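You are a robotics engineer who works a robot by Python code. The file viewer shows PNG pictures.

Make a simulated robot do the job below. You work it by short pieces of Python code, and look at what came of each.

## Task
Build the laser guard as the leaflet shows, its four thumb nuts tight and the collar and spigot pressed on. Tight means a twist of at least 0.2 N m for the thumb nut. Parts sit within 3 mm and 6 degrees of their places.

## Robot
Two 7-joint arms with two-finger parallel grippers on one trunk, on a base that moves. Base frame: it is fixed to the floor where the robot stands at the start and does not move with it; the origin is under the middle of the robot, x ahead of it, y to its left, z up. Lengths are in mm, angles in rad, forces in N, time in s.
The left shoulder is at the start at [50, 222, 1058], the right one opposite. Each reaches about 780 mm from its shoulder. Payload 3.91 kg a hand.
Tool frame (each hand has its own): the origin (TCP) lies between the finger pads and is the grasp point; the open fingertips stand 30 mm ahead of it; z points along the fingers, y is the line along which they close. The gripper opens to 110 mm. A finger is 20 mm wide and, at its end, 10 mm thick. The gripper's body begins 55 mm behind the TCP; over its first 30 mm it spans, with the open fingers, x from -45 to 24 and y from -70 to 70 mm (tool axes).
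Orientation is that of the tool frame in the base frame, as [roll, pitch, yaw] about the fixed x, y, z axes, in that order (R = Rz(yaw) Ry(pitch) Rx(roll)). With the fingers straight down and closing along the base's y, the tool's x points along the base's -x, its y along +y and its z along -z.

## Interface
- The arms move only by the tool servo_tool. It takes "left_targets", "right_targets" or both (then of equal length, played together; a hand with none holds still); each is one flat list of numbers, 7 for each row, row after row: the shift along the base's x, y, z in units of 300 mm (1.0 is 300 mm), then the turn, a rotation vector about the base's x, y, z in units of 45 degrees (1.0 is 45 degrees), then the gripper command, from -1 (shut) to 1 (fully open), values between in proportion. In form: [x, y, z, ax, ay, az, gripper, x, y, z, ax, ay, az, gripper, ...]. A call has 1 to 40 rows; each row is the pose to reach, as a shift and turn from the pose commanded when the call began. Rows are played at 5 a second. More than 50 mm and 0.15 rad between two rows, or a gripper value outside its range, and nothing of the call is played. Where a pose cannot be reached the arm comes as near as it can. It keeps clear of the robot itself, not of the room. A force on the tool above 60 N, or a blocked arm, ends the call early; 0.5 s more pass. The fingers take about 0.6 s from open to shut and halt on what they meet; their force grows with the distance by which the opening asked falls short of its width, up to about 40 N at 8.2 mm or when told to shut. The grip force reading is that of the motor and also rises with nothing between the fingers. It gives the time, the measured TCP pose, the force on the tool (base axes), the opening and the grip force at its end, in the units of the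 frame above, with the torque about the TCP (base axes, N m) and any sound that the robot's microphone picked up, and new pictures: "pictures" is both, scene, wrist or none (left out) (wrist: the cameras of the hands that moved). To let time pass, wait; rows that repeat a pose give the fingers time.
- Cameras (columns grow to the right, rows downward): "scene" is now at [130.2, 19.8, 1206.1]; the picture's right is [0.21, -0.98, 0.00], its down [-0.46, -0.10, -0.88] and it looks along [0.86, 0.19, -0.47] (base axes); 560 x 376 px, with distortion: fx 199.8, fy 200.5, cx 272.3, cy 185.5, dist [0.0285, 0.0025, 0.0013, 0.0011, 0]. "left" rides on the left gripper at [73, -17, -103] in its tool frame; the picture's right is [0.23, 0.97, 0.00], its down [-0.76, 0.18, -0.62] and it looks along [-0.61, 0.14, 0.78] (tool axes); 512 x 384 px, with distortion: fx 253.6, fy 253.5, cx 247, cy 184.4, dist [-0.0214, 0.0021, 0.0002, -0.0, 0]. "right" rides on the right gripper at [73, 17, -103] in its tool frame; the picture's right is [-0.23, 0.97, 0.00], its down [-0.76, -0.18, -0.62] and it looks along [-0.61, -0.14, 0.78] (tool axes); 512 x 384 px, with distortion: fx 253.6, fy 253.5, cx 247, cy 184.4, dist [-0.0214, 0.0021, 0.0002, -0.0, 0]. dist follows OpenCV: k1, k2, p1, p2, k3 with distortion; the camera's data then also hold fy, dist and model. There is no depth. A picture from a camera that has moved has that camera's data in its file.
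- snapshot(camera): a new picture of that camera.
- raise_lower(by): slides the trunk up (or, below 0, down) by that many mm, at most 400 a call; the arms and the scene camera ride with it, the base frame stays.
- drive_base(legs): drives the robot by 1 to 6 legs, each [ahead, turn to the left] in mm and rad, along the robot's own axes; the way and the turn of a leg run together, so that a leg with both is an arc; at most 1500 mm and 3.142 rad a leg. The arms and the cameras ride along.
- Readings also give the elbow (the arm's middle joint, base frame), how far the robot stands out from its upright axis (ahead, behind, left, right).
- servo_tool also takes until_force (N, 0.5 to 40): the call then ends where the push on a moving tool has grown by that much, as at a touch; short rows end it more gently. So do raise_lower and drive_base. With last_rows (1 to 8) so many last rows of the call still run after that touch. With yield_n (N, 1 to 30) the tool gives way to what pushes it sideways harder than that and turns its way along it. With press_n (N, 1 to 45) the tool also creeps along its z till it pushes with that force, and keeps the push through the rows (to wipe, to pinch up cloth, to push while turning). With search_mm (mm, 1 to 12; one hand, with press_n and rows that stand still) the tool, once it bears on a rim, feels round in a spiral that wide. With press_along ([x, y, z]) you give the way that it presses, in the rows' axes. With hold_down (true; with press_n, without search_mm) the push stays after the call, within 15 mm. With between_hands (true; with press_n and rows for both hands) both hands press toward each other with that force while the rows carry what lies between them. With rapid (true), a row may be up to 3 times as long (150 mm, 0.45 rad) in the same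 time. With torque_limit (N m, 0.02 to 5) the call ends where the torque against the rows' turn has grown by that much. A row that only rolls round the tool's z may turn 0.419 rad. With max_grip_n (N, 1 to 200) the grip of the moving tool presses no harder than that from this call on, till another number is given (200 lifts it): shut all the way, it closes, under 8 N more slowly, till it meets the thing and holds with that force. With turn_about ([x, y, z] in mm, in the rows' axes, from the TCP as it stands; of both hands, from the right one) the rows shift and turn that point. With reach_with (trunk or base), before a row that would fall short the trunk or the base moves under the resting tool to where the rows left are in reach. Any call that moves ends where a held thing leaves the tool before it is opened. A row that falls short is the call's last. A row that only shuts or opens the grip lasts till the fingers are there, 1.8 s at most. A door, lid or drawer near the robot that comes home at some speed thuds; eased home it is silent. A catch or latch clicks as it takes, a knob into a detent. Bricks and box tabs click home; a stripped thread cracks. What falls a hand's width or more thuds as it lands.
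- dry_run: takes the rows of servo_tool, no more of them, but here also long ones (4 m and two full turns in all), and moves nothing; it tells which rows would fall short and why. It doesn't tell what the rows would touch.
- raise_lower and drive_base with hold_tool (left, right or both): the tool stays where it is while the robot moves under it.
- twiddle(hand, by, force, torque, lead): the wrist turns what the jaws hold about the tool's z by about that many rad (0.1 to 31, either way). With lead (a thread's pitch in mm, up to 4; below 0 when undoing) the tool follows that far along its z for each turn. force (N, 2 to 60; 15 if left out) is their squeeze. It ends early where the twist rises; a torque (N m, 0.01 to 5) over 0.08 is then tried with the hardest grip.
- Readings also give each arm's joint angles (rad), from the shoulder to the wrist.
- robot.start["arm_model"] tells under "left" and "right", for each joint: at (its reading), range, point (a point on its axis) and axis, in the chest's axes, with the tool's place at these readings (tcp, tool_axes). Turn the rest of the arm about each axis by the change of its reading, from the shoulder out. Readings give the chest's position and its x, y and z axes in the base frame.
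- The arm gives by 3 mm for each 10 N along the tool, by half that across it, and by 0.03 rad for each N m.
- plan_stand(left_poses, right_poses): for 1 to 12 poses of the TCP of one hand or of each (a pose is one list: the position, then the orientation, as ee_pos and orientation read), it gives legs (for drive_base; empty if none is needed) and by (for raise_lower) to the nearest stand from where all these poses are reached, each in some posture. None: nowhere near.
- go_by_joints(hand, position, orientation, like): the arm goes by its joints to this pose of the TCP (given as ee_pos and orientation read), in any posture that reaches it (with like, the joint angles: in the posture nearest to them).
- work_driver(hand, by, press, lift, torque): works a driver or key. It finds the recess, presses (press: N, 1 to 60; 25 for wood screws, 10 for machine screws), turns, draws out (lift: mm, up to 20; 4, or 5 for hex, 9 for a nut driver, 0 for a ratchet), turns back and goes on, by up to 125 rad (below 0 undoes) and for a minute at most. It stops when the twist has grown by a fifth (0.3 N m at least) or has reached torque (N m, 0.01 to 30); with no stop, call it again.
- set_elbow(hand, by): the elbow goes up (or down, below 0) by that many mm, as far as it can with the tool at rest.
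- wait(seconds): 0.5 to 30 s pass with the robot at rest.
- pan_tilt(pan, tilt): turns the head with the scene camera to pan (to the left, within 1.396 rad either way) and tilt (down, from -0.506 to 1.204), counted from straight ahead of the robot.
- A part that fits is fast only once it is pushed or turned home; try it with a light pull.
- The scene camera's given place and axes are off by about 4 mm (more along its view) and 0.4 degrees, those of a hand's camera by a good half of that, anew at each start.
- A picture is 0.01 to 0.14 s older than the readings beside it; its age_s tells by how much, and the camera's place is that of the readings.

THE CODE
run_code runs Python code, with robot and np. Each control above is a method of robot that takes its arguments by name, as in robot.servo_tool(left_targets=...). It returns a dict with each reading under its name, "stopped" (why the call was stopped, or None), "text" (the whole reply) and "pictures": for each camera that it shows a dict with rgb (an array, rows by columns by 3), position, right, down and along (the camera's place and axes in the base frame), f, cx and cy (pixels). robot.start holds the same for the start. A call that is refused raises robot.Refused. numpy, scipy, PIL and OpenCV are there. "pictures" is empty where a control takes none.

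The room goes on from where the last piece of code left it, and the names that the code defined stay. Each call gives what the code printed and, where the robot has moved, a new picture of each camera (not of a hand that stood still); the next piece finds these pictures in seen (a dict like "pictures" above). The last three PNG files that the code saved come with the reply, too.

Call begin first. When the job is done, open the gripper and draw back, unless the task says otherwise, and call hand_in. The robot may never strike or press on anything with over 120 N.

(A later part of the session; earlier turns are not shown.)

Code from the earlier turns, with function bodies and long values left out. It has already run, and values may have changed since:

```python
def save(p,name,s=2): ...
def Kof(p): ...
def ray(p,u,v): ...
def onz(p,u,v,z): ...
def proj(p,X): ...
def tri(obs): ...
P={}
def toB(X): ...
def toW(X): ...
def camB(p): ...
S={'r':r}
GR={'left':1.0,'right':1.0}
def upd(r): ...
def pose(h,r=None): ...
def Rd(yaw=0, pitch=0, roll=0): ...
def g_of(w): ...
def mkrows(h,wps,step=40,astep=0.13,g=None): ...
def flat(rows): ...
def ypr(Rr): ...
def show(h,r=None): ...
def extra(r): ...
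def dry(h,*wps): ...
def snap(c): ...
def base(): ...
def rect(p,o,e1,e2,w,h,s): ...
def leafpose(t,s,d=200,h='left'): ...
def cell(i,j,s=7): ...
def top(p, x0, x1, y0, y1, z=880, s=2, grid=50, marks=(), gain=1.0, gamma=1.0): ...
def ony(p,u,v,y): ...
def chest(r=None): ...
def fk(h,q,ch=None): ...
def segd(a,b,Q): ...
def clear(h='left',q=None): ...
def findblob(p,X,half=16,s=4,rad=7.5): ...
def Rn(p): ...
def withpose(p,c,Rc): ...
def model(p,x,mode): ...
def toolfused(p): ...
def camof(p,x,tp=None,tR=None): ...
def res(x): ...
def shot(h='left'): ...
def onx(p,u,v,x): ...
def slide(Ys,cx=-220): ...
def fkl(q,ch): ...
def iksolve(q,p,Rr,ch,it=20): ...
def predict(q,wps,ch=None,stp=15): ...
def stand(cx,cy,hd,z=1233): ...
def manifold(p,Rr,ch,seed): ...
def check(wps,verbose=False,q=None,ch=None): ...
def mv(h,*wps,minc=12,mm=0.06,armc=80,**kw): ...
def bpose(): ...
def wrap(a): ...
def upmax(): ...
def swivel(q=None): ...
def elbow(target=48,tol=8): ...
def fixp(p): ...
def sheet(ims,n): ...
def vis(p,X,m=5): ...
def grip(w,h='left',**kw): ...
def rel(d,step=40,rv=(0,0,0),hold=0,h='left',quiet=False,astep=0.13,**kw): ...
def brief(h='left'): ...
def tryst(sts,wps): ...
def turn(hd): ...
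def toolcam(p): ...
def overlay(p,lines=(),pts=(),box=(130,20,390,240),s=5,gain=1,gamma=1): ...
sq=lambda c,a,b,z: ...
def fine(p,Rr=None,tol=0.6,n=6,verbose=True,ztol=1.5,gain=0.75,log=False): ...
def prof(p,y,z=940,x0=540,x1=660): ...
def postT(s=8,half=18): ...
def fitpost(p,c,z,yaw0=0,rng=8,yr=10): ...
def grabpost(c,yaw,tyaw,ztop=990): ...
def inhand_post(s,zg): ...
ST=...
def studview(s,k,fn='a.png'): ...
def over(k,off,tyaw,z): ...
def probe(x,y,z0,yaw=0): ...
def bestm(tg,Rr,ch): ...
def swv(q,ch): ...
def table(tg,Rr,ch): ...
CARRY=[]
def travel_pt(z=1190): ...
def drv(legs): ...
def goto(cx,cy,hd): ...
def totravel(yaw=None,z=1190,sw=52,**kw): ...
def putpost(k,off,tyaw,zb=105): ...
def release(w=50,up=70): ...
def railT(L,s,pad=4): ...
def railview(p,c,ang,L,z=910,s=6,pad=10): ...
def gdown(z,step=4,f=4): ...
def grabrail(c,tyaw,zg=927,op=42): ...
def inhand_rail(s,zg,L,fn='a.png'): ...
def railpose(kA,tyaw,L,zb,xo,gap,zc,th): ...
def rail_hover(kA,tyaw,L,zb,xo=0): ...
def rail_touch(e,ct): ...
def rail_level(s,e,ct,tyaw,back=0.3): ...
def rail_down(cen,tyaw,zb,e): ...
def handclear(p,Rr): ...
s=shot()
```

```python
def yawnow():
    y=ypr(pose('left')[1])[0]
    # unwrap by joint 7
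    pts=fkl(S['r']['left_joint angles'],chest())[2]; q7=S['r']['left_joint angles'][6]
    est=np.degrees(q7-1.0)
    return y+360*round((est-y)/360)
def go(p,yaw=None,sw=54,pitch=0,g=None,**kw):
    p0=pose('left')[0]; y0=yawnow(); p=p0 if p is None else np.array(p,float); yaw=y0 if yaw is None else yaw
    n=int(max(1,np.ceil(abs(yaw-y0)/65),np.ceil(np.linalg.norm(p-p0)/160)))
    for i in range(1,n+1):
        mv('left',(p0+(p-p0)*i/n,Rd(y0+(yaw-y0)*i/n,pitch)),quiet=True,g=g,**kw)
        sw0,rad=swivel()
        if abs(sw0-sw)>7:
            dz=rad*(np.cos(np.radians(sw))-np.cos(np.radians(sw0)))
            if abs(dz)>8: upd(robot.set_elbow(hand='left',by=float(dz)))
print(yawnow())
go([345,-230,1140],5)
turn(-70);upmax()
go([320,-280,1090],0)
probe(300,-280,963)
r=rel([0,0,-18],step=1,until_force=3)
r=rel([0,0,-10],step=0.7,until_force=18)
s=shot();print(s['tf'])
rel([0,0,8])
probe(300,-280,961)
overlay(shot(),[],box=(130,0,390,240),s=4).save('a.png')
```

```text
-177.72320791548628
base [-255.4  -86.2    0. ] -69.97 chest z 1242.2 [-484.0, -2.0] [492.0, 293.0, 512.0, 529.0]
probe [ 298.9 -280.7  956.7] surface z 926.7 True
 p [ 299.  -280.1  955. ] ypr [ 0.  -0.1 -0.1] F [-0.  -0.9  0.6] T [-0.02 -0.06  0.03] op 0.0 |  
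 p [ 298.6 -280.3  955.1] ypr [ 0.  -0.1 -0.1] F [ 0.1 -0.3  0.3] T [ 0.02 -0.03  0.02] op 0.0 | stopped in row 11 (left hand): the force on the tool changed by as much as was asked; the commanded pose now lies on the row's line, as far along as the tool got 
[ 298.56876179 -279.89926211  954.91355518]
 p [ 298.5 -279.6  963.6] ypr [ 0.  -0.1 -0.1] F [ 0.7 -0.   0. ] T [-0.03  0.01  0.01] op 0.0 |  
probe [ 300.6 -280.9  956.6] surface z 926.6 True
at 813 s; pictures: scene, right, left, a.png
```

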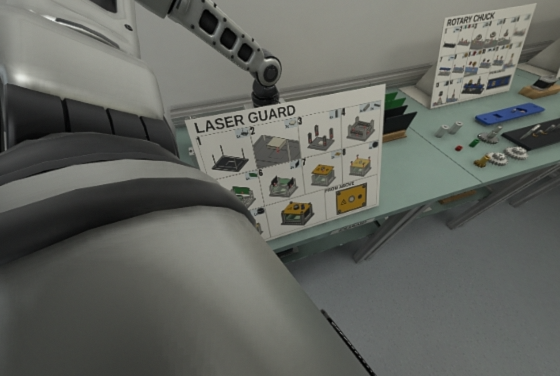

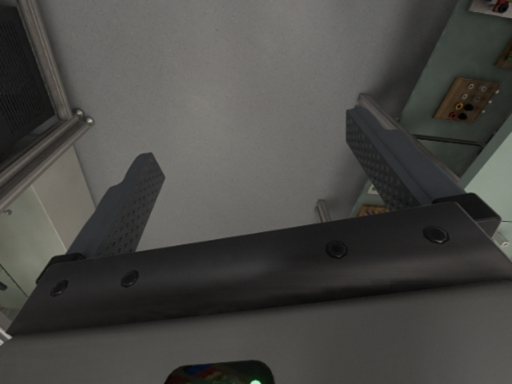

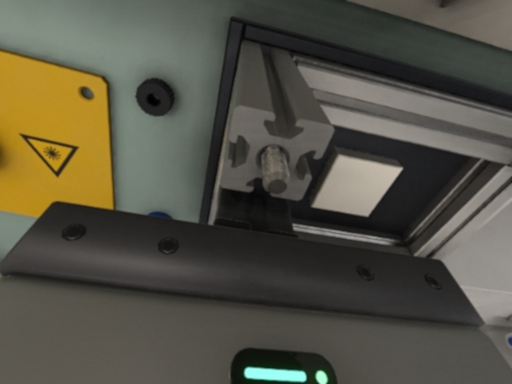

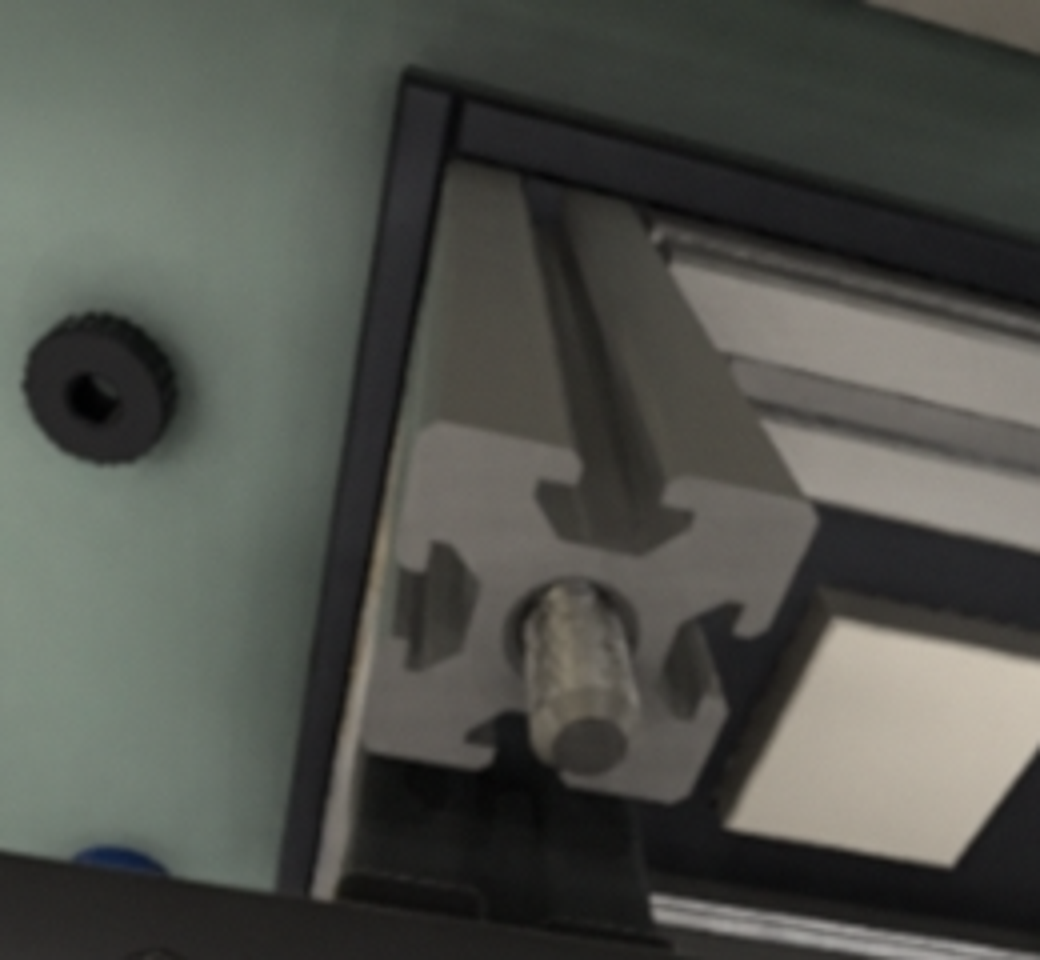

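```python
mv('left',([310,-280,1060],None),step=25,quiet=True)
go([340,-260,1120],-30)
GR['left']=1
totravel(-70,max_grip_n=40)
goto(-255,-500,-90)
go([380,-700,1100],-90);a=shot()
go([330,-740,1090],0);b=shot()
go([420,-750,1090],-178);c_=shot()
pk=[a,b,c_]
sheet([top(p,250,430,-860,-630,z=966,s=3,grid=10,gain=1.3,gamma=0.7) for p in pk],2).save('a.png')
print([p['position'].round() for p in pk])
```

```text
elbow 65 -> 55 [-0.02  2.15 -0.33  1.26  2.23 -1.46 -0.43]
base [-256.6 -495.2    0. ] -89.85 chest z 1242.9 [-484.0, -2.0] [383.0, 293.0, 681.0, 528.0]
[array([ 362., -626., 1204.]), array([ 257., -757., 1192.]), array([ 492., -730., 1192.])]
at 839 s; pictures: scene, right, left, a.png
```

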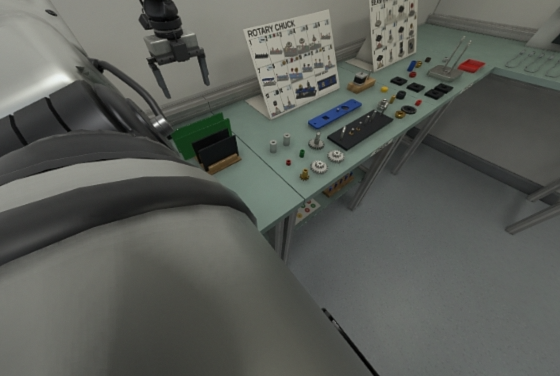

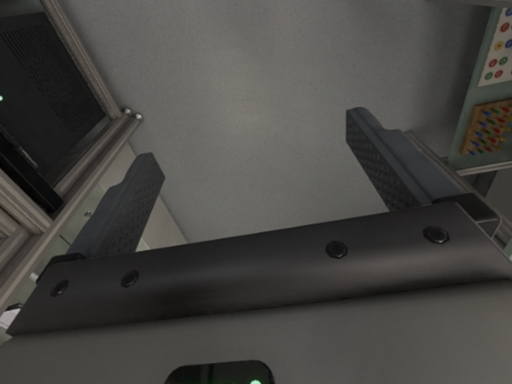

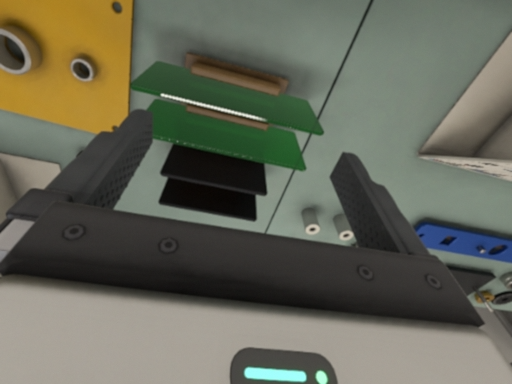

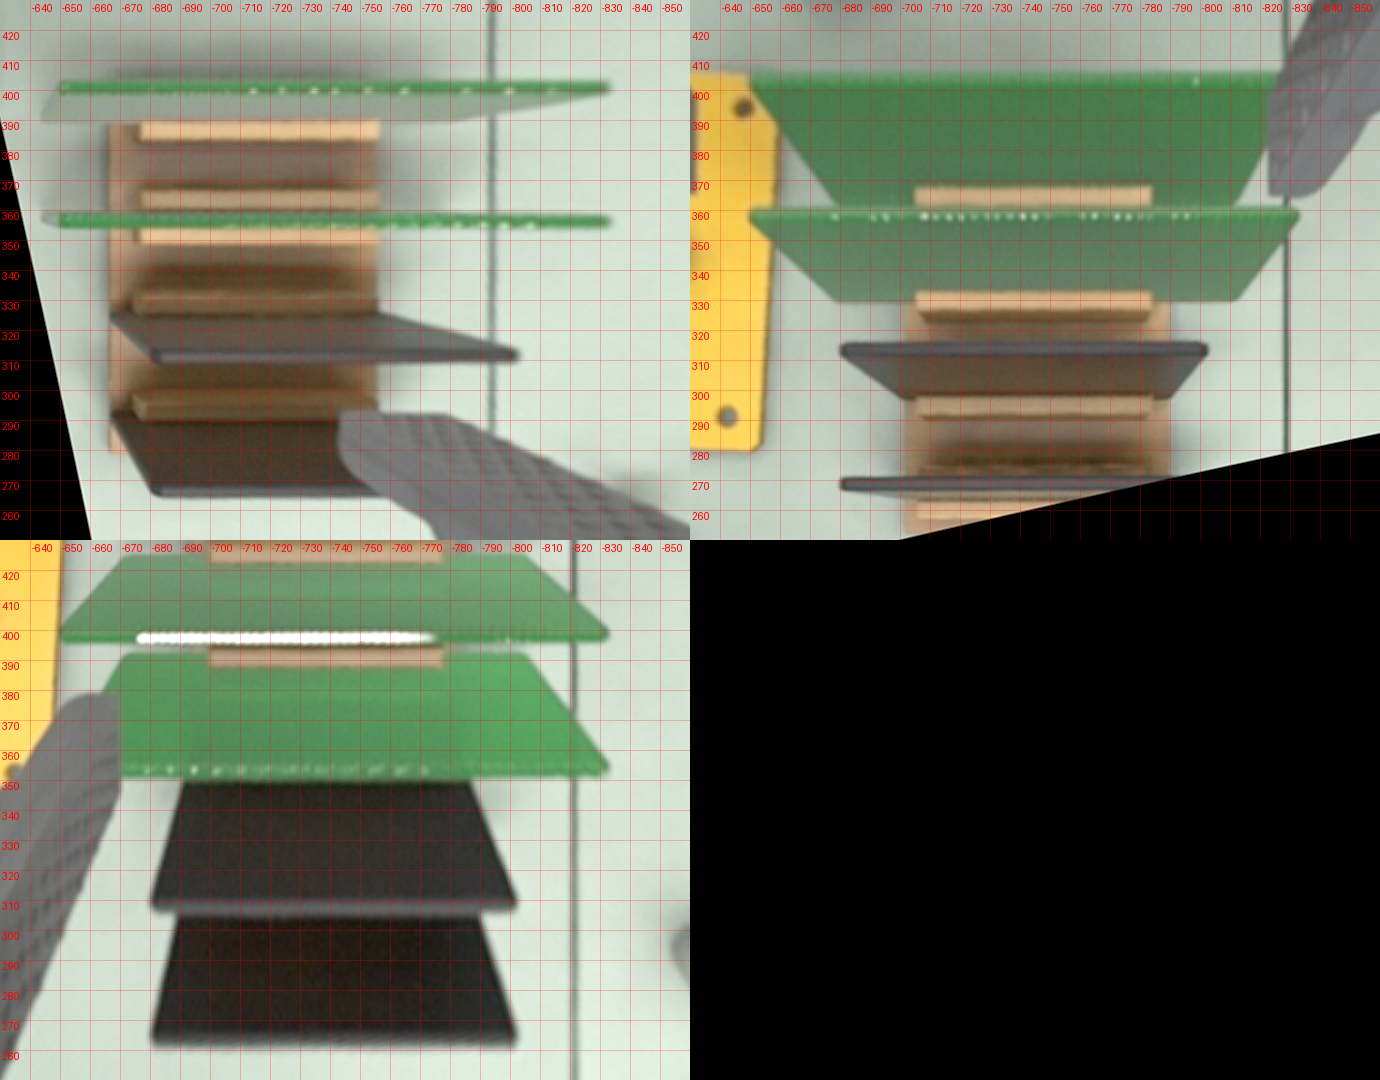

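```python
def grabpanel(x,y=-741.3,L=180):
    go([x,y,1060],-90,g=g_of(24))
    mv('left',([x,y,1020],Rd(-90)),step=20,quiet=True)
    s=fine([x,y,1012],Rd(-90),tol=0.8)
    return s
def grabpanel2(x,y=-741.3):
    d=check([([x,y,976],None)]); assert d['margin']>0.06 and min(d['up'],d['fore'])>80,d
    assert gdown(977,3,3)
    s=fine([x,y,976.5],Rd(-90),tol=0.8,n=3,ztol=1)
    grip(0,max_grip_n=30)
    s0=shot();print(s0['tf'].round(1),ypr(s0['Rf']).round(2))
    r=rel([0,0,30],step=4,until_force=6); assert not r['stopped']
    rel([0,0,80],step=25,hold=1)
    return s0,shot()
go([400,-745,1090],-90)
s=grabpanel(400.3)
top(s,385,415,-850,-660,z=971.5,s=7,grid=5,gain=1.3,gamma=0.7).save('a.png')
sheet([top(p,385,415,-850,-640,z=971.5,s=6,grid=5,gain=1.3,gamma=0.7) for p in pk],1).save('b.png')
```

```text
fine [ 400.9 -742.  1013.3] [-89.98   0.09   0.11] after 3
at 848 s; pictures: scene, left, a.png, b.png
```

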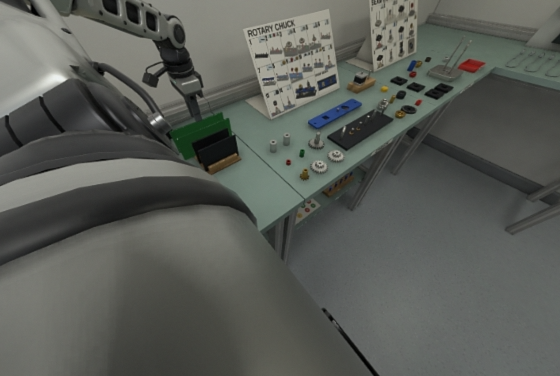

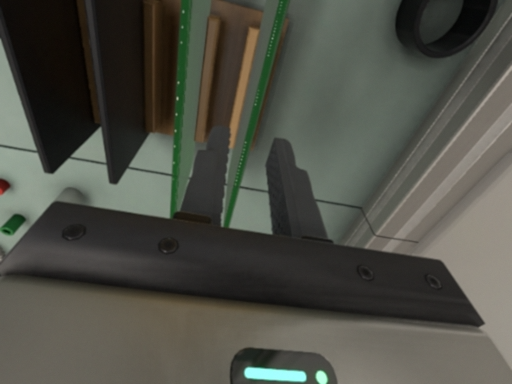

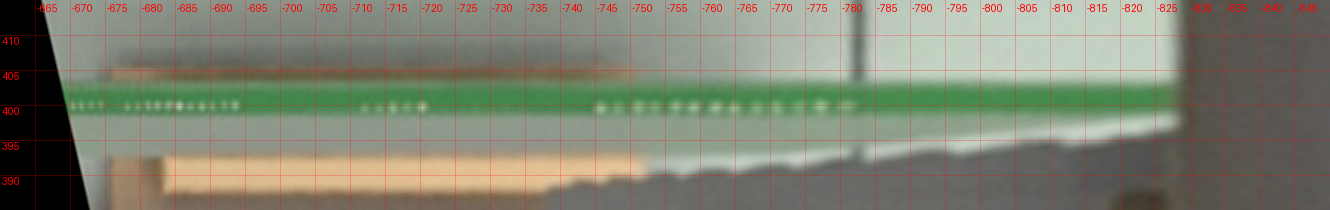

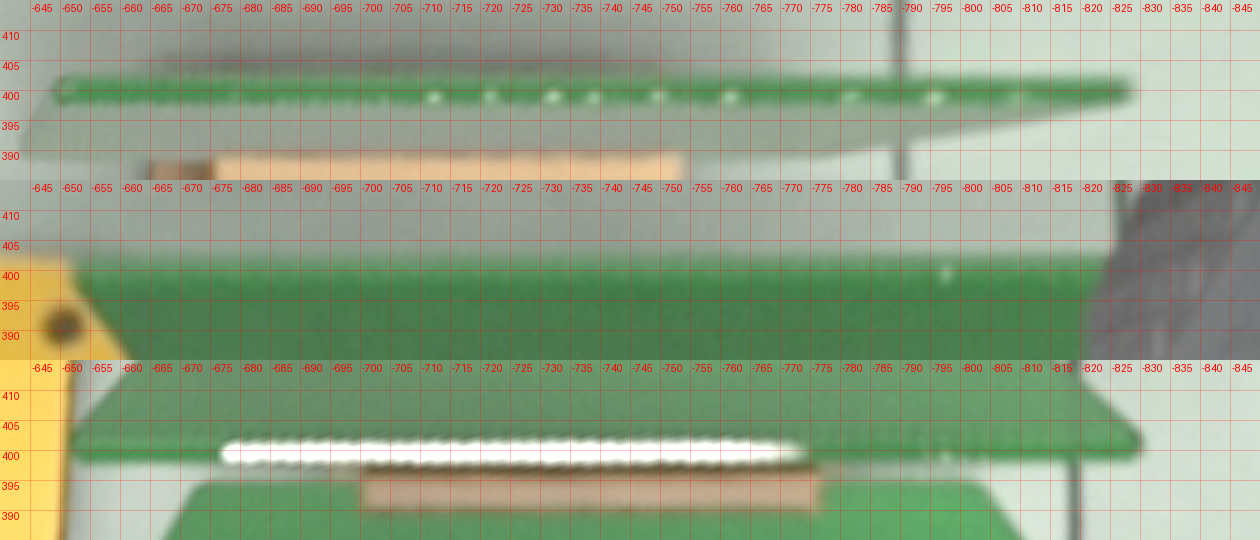

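```python
s0,s=grabpanel2(400.6,-740.8)
def inhand_panel(s,s0,L,fn='a.png'):
    tc=toolcam(s); zt=s0['tf'][2]-971.5; zb=zt+85
    Ls=[[[L/2,y,zt],[-L/2,y,zt],[-L/2,y,zb],[L/2,y,zb],[L/2,y,zt]] for y in(-2,)]+[[[L/2,2,zt],[-L/2,2,zt]]]
    overlay(tc,Ls,box=(190,0,330,235),s=6,gain=1.2,gamma=0.8).save(fn)
inhand_panel(s,s0,179.5)
```

```text
fine [ 400.7 -740.3  975.8] [-9.0e+01  5.0e-02  1.7e-01] after 1
grip op 4.3 gf 40.1 F [ 0.1  0.3 -0.3]  
[ 400.8 -740.3  976. ] [-8.999e+01  6.000e-02  1.800e-01]
 p [ 401.3 -738.8 1007.4] ypr [-90.   -0.    0.2] F [-0.7 -1.  -1. ] T [-0.   -0.02 -0.01] op 4.3 |  
 p [ 402.2 -738.8 1085.8] ypr [-90.   -0.    0.1] F [-0.2  0.4 -1.5] T [ 0.   -0.01 -0.01] op 4.3 |
at 856 s; pictures: scene, left, a.png
```

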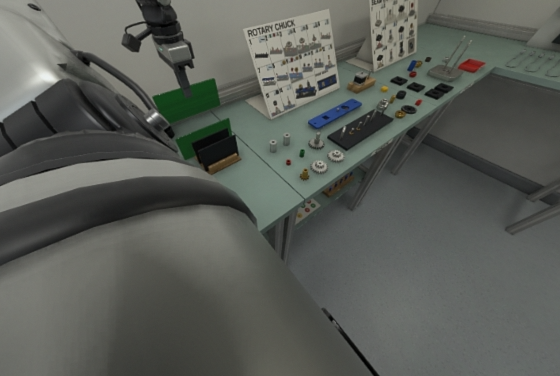

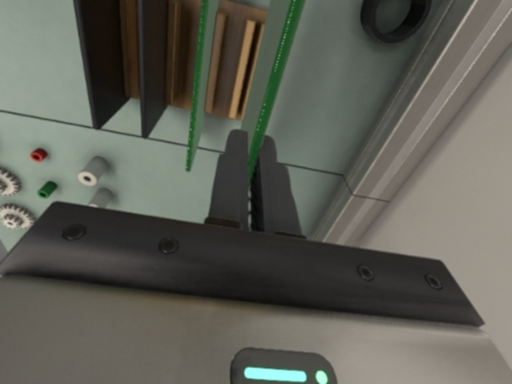

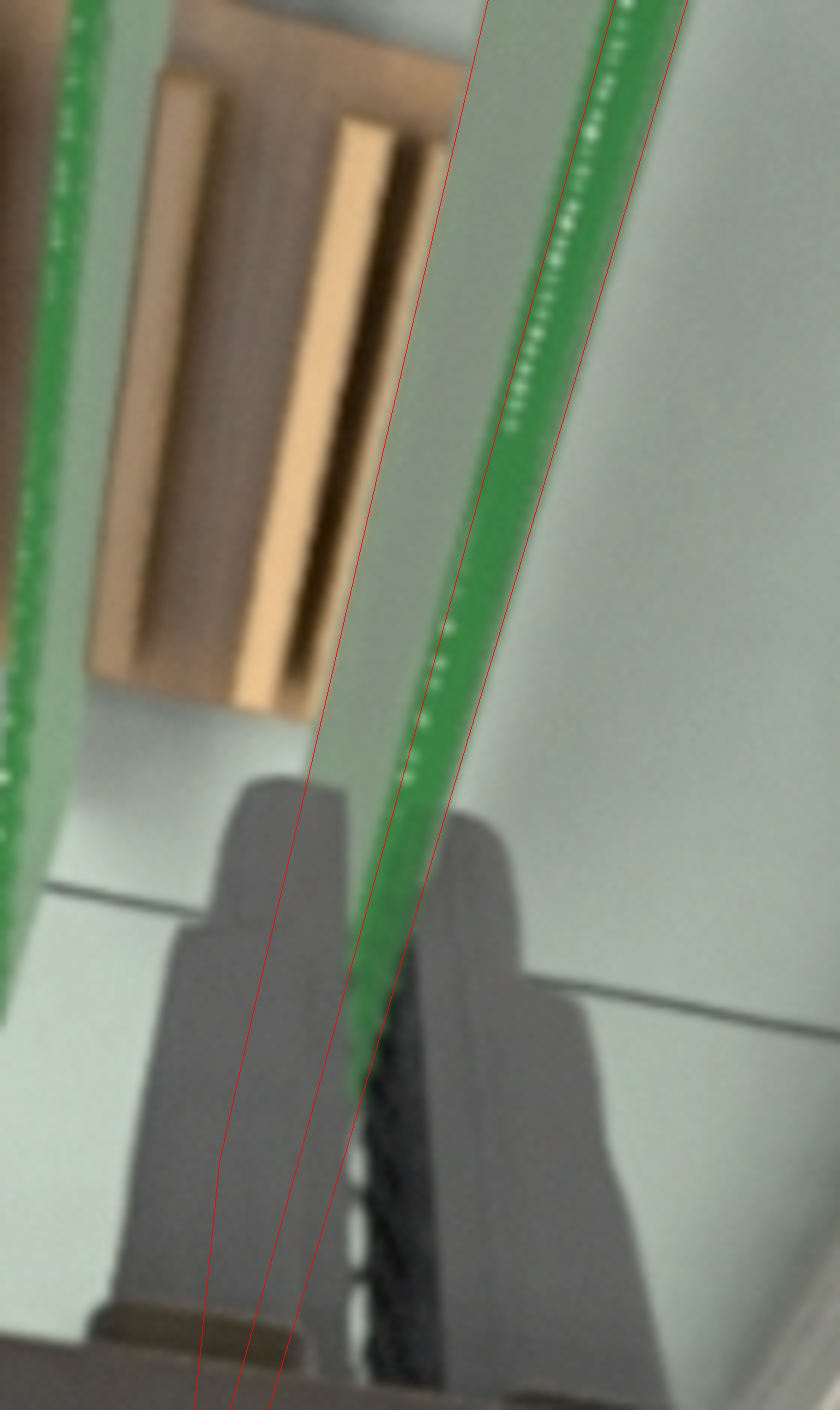

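```python
def panelcarry(L): CARRY[:]=[((x,0,z),12) for x in np.linspace(-L/2+8,L/2-8,7) for z in(15,50,82)]
def putpanel(cen,tyaw,zb,xo=0):
    Rr=Rd(tyaw); c=np.array([xo,0,zb]); tp=np.r_[cen,1010]-Rr@c
    mv('left',(tp+[0,0,14],Rr),step=25,quiet=True)
    d=check([(tp-[0,0,95],Rr)]); print(d,[round(handclear(tp-[0,0,z],Rr)) for z in(0,40,80)]); assert d['margin']>0.06 and min(d['up'],d['fore'])>80
    rel([0,0,-12],step=3,until_force=3,quiet=True); assert not S['r']['stopped']
    s=fine(tp,Rr,tol=0.5); print('bottom',(s['tf']+s['Rf']@c).round(1))
    r=rel([0,0,-15],step=1,until_force=3.5)
    if r['stopped']: return False
    r=rel([0,0,-62],step=4,until_force=6)
    if r['stopped']: return False
    r=rel([0,0,-22],step=1,until_force=5)
    s=shot(); b=s['tf']+s['Rf']@c; print('bottom centre',b.round(1),ypr(s['Rf']).round(2))
    return b[2]<921.8
zb=s0['tf'][2]-886.5; xo=-0.5; panelcarry(180)
totravel(-105)
goto(-255,-88,-70)
go([406.6,-180,1140],-89.8)
ok=putpanel((ST['BL']+ST['BR'])/2+[0.3,0],-89.8,zb,xo);print(ok)
```

```text
elbow 61 -> 53 [-0.01  2.17 -0.36  1.28  2.26 -1.44 -0.7 ]
base [-261.9  -93.1    0. ] -69.86 chest z 1243.3 [-485.0, -3.0] [383.0, 293.0, 668.0, 528.0]
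{'margin': 0.49, 'joint': 2, 'err': np.float64(0.0), 'up': 170, 'fore': 192, 'q': [-0.03, 1.91, -0.56, 1.5, 2.01, -1.04, -0.63], 'elb': [243.0, 14.0, 1333.0]} [155, 155, 161]
fine [ 407.3 -180.7 1099.9] [-89.76  -0.23   0.52] after 6
bottom [ 408.1 -180.8 1010.4]
 p [ 406.9 -179.1 1083.6] ypr [-89.7  -0.3   0.5] F [ 0.5  0.2 -1.9] T [ 0.02 -0.01 -0.03] op 4.3 |  
 p [ 405.  -180.8 1022.8] ypr [-89.7  -0.3   0.5] F [-0.4  0.3 -1.2] T [-0.05 -0.01  0.02] op 4.3 |  
 p [ 405.4 -178.3 1008.8] ypr [-89.8   0.2   0.3] F [-1.1  0.7 -1. ] T [ 0.05 -0.05 -0.03] op 4.3 | stopped in row 19 (left hand): the force on the tool changed by as much as was asked; the commanded pose now lies on the row's line, as far along as the tool got 
bottom centre [ 406.6 -179.5  919.6] [-89.78   0.13   0.32]
True
at 881 s; pictures: scene, right, left
```

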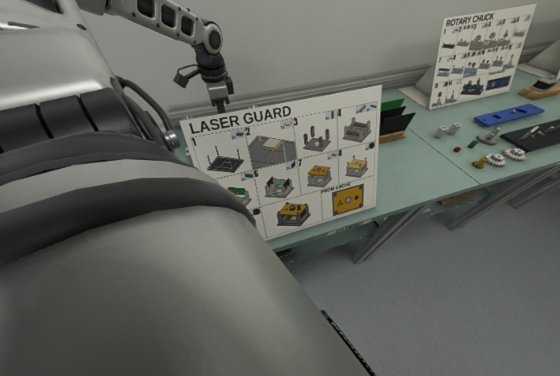

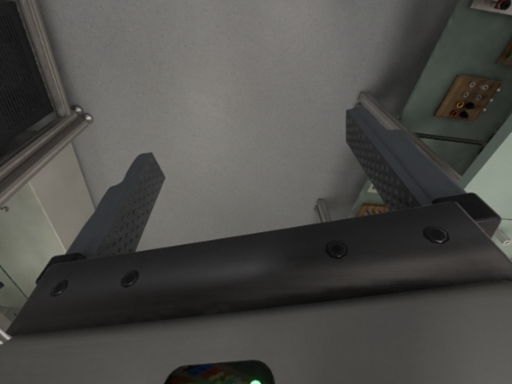

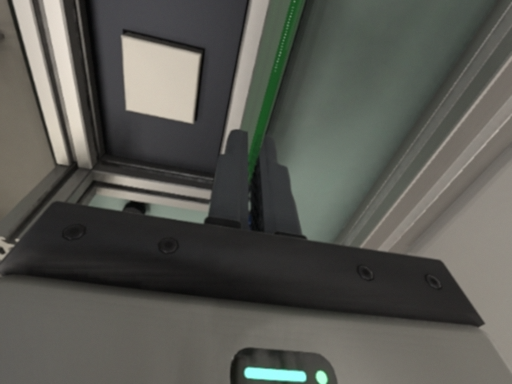

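```python
release(30,80)
go([375,-180,1110],0,g=1);s=shot()
top(s,380,430,-300,-60,z=1005,s=6,grid=0,gain=1.2,gamma=0.8).save('a.png')
totravel(-70)
goto(-255,-500,-90)
s=grabpanel(356.5)
top(s,341,371,-850,-660,z=971.5,s=7,grid=5,gain=1.3,gamma=0.7).save('b.png')
```

```text
grip op 29.9 gf 0.0 F [0.1 0.3 0. ]  
elbow 70 -> 55 [ 0.01  2.15 -0.35  1.3   2.22 -1.46 -0.42]
base [-254.5 -504.1    0. ] -89.4 chest z 1242.4 [-485.0, -2.0] [383.0, 293.0, 676.0, 528.0]
fine [ 356.6 -741.9 1012.3] [-9.011e+01  5.000e-02 -1.000e-02] after 2
at 901 s; pictures: scene, right, left, a.png, b.png
```

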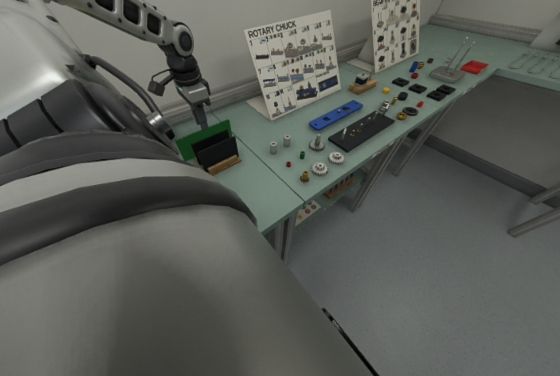

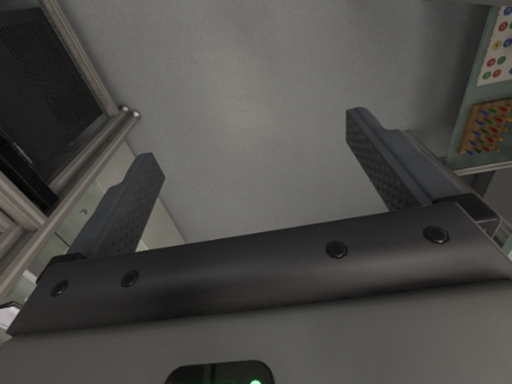

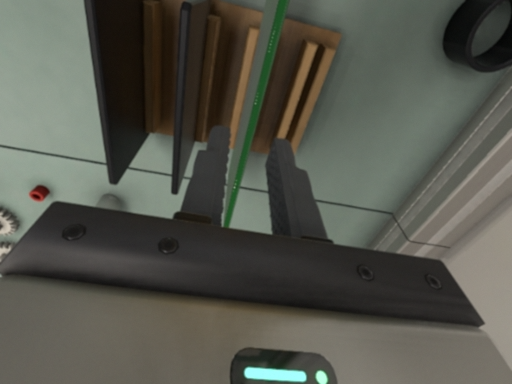

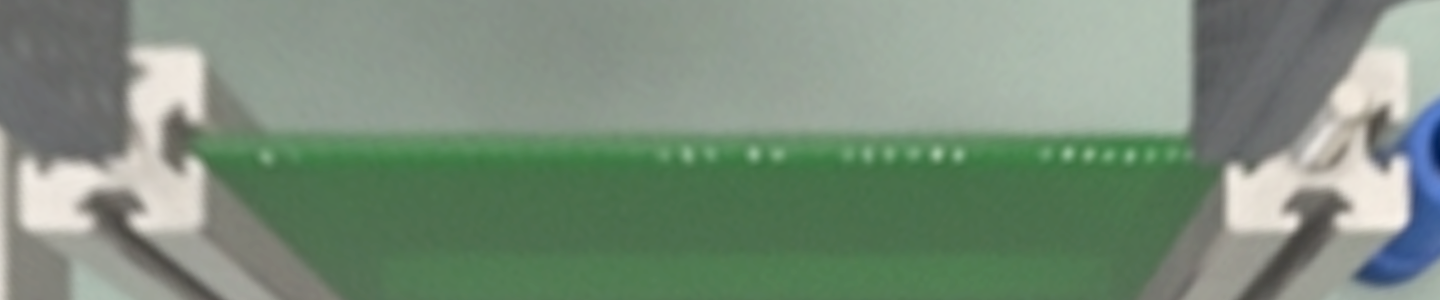

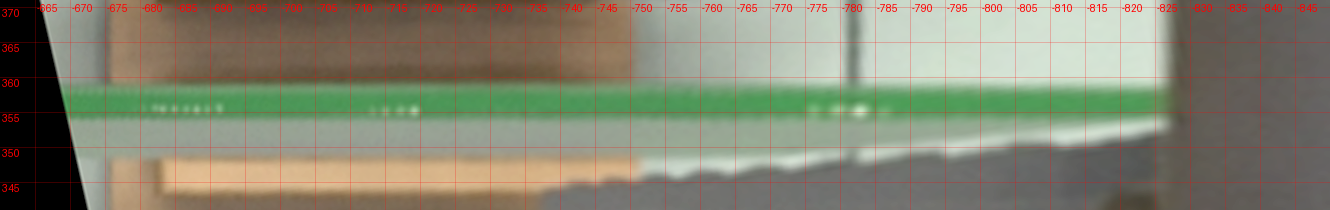

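```python
s0,s=grabpanel2(356.5,-740.8)
zb=s0['tf'][2]-886.5; xo=float((-740.8-s0['tf'][1])); panelcarry(180);print(xo)
totravel(-105)
goto(-255,-88,-65)
go([320,-180,1135],-89.85,sw=58)
go([275,-180,1130],-89.85,sw=58)
ok=putpanel((ST['FL']+ST['FR'])/2+[0.2,0],-89.85,zb,xo);print(ok)
```

```text
fine [ 356.6 -740.1  976.1] [-9.006e+01  1.000e-02  3.000e-02] after 2
grip op 4.2 gf 39.9 F [-0.2  1.1 -0.7]  
[ 356.7 -740.2  976.1] [-8.999e+01  1.000e-02  8.000e-02]
 p [ 356.7 -741.6 1003.9] ypr [-90.2   0.1  -0.1] F [-0.5  0.3 -1.5] T [ 0.01 -0.01  0.  ] op 4.1 |  
 p [ 357.  -739.4 1086.2] ypr [-90.2   0.1  -0.1] F [-0.4  0.5 -0.6] T [0.03 0.   0.  ] op 4.1 |  
-0.6321688381947297
elbow 59 -> 51 [-0.03  2.19 -0.38  1.28  2.29 -1.42 -0.71]
base [-260.8  -85.8    0. ] -65.22 chest z 1242.3 [-484.0, -2.0] [383.0, 293.0, 669.0, 528.0]
{'margin': 0.37, 'joint': 2, 'err': np.float64(0.0), 'up': 200, 'fore': 107, 'q': [-0.1, 2.05, -0.43, 2.06, 1.81, -0.9, -0.11], 'elb': [222.0, 46.0, 1369.0]} [18, 17, 25]
fine [ 266.2 -179.5 1099. ] [-8.979e+01  1.700e-01  3.000e-02] after 2
bottom [ 266.2 -180.4 1009.5]
 p [ 266.5 -178.5 1084.7] ypr [-90.1  -0.2  -0.3] F [-0.2  0.3 -1.5] T [-0.04  0.08  0.08] op 4.1 |  
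 p [ 267.5 -179.6 1022.2] ypr [-90.2  -0.1   0. ] F [-0.6  0.8 -0.9] T [-0.03  0.03  0.04] op 4.1 |  
 p [ 265.3 -178.9 1008.8] ypr [-90.3  -0.1   0. ] F [-0.1 -0.1 -1.7] T [-0.04  0.    0.02] op 4.1 | stopped in row 19 (left hand): the force on the tool changed by as much as was asked; the commanded pose now lies on the row's line, as far along as the tool got 
bottom centre [ 266.4 -179.3  919.6] [-9.034e+01 -1.000e-01  2.000e-02]
True
at 936 s; pictures: scene, right, left
```

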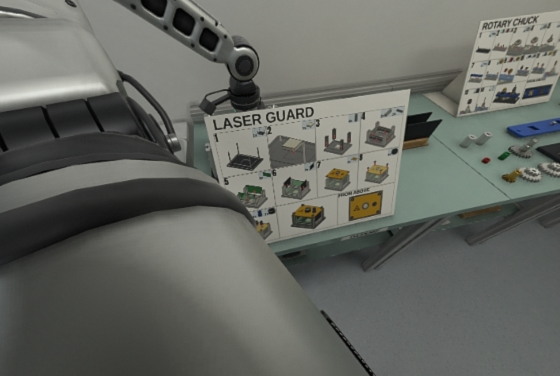

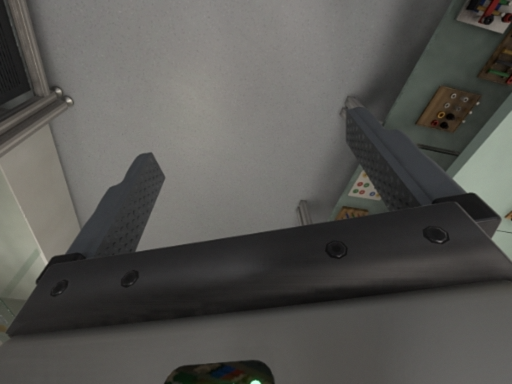

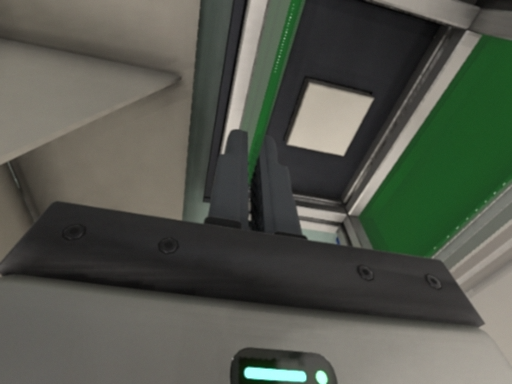

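```python
release(30,45)
mv('left',([310,-180,1090],None),step=20,quiet=True)
go([330,-180,1120],-90,sw=56)
totravel(-80)
goto(-255,-480,-90)
s=grabpanel(312.5)
top(s,297,327,-830,-660,z=971.5,s=7,grid=5,gain=1.5,gamma=0.6).save('b.png')
s0,s=grabpanel2(312.5,-740.8)
inhand_panel(s,s0,119.5)
```

```text
grip op 30.0 gf 0.1 F [-0.1  0.7  0.1]  
elbow 58 -> 51 [-0.04  2.2  -0.37  1.28  2.29 -1.42 -0.71]
base [-253.8 -479.9    0. ] -89.28 chest z 1241.9 [-483.0, -1.0] [382.0, 293.0, 668.0, 528.0]
fine [ 312.7 -741.  1011.5] [-8.979e+01 -1.000e-02  3.600e-01] after 1
fine [ 312.4 -739.8  975.5] [-9.031e+01  2.000e-02  3.200e-01] after 3
grip op 4.3 gf 40.2 F [ 0.8 -0.1 -0.4]  
[ 312.6 -739.7  975.6] [-9.02e+01  3.00e-02  3.80e-01]
 p [ 311.6 -739.5 1006.1] ypr [-90.1  -0.1   0.3] F [ 1.  -0.4 -0.3] T [-0.02 -0.01  0.  ] op 4.3 |  
 p [ 312.6 -738.  1084.8] ypr [-90.1  -0.1   0.3] F [-0.6  0.1 -1.1] T [ 0.02 -0.02  0.03] op 4.3 |
at 959 s; pictures: scene, right, left, b.png, a.png
```

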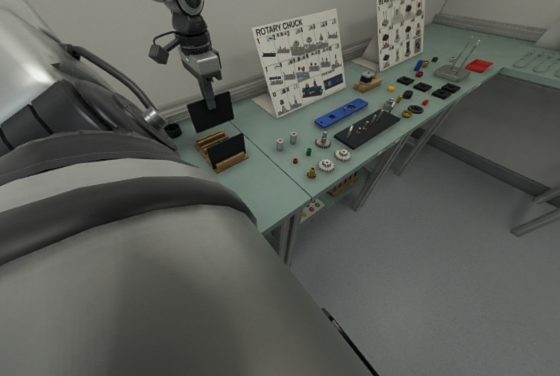

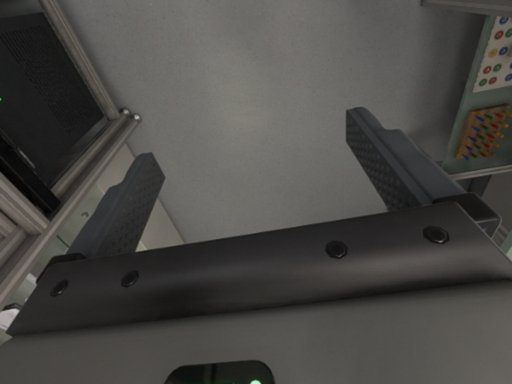

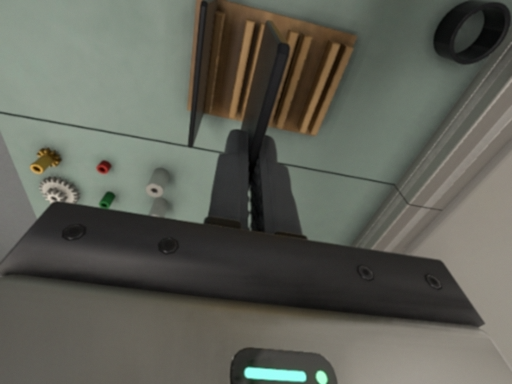

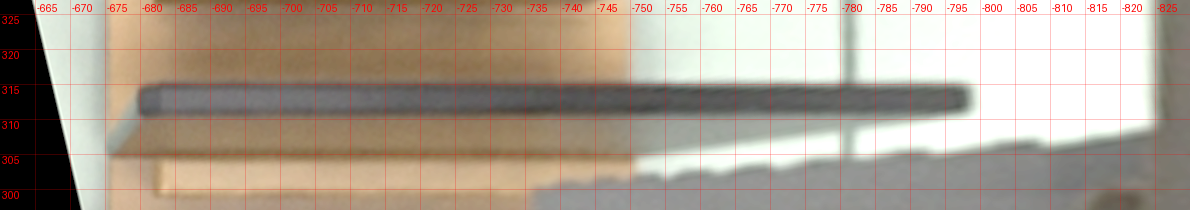

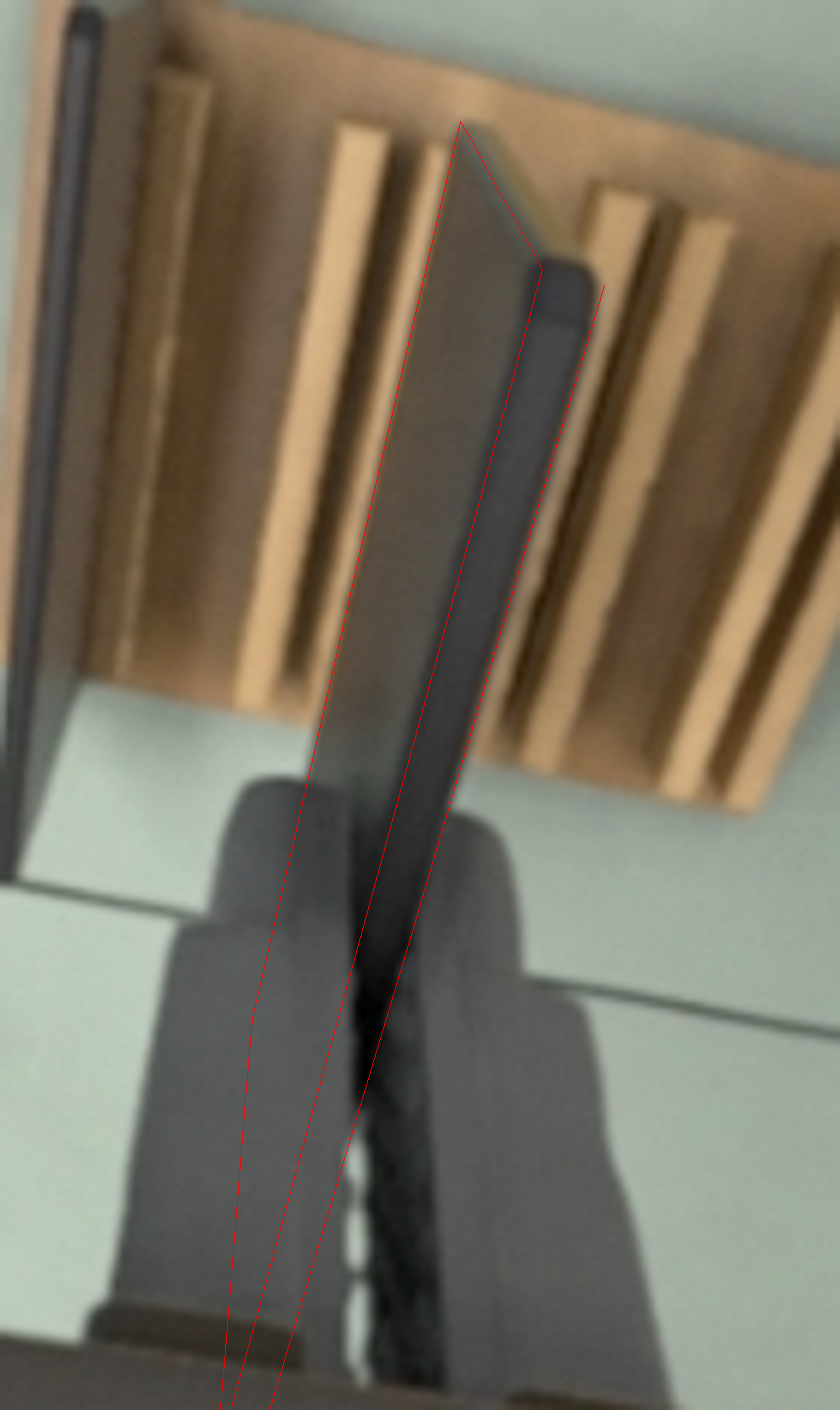

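```python
zb=s0['tf'][2]-886.5; xo=0.5; panelcarry(120)
totravel(-40)
goto(-255,-88,-68)
go([337,-279.8,1135],0.1,sw=56)
ok=putpanel((ST['FR']+ST['BR'])/2+[-0.3,-0.1],0.1,zb,xo);print(ok)
```

```text
base [-258.2  -88.3    0. ] -68.2 chest z 1242.3 [-484.0, -2.0] [386.0, 293.0, 660.0, 529.0]
{'margin': 0.47, 'joint': 2, 'err': np.float64(0.0), 'up': 165, 'fore': 167, 'q': [-0.65, 2.06, 0.09, 1.6, 2.02, -0.99, 1.28], 'elb': [249.0, -50.0, 1345.0]} [75, 62, 64]
fine [ 336.9 -279.9 1099.2] [0.3  0.11 0.26] after 5
bottom [ 336.6 -279.5 1010.1]
 p [ 337.3 -278.7 1083.8] ypr [0.4 0.1 0.1] F [ 0.7  0.1 -1. ] T [-0.02 -0.02 -0.02] op 4.3 |  
 p [ 337.9 -280.3 1021. ] ypr [0.4 0.1 0.1] F [-0.8 -0.1 -0.6] T [-0.02  0.05  0.  ] op 4.3 |  
 p [ 336.6 -280.1 1008.3] ypr [0.4 0.1 0.1] F [-0.   0.3 -0.5] T [ 0.04 -0.   -0.02] op 4.3 | stopped in row 18 (left hand): the force on the tool changed by as much as was asked; the commanded pose now lies on the row's line, as far along as the tool got 
bottom centre [ 336.1 -280.9  919.1] [0.37 0.05 0.22]
True
at 985 s; pictures: scene, right, left
```

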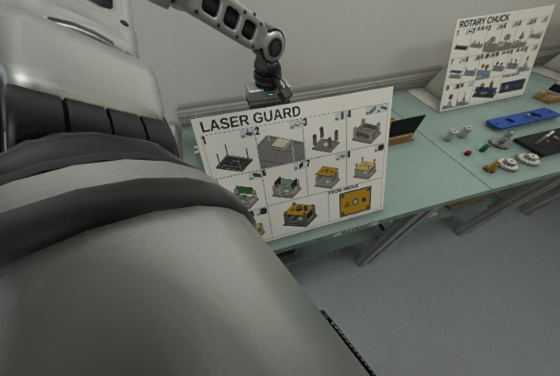

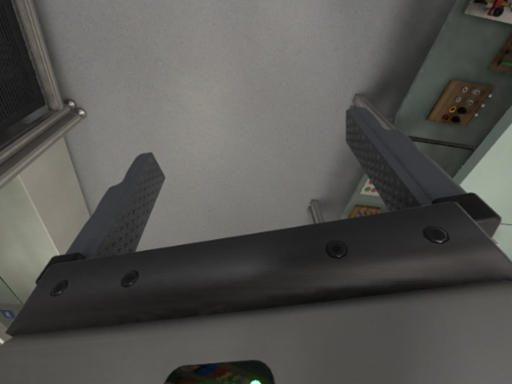

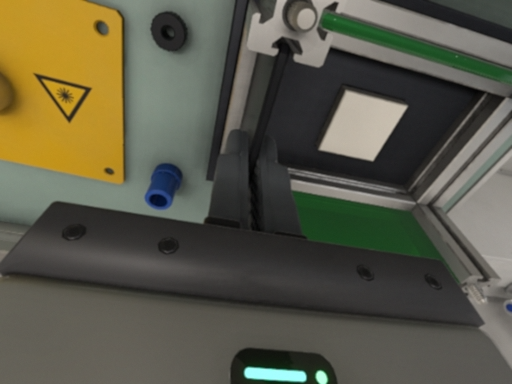

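```python
release(30,80)
go([340,-260,1130],-30,sw=56)
totravel(-80)
goto(-255,-450,-90)
s=grabpanel(268.5,-740)
top(s,253,283,-830,-660,z=971.5,s=7,grid=5,gain=1.5,gamma=0.6).save('b.png')
s0,s=grabpanel2(268.5,-740)
inhand_panel(s,s0,119.5)
```

```text
grip op 30.4 gf 0.1 F [ 0.2 -0.1  0.4]  
elbow 75 -> 51 [-0.05  2.18 -0.35  1.26  2.28 -1.44 -0.67]
base [-248.4 -450.2    0. ] -89.17 chest z 1242.3 [-485.0, -2.0] [382.0, 293.0, 670.0, 528.0]
fine [ 268.3 -739.8 1010.7] [-89.8    0.12  -0.2 ] after 6
fine [ 268.2 -740.4  976.9] [-9.023e+01 -2.700e-01  5.000e-02] after 2
grip op 3.9 gf 39.7 F [ 1.5 -0.6 -0.8]  
[ 268.3 -739.6  977.4] [-90.19  -0.28   0.29]
 p [ 268.1 -739.3 1006.1] ypr [-90.2  -0.2   0.1] F [-0.5 -0.5 -1.7] T [ 0.02 -0.01  0.01] op 3.9 |  
 p [ 267.7 -741.1 1088.5] ypr [-90.2  -0.3   0.1] F [ 0.1  0.7 -1.5] T [-0.    0.01  0.  ] op 3.9 |
at 1016 s; pictures: scene, right, left, b.png, a.png
```

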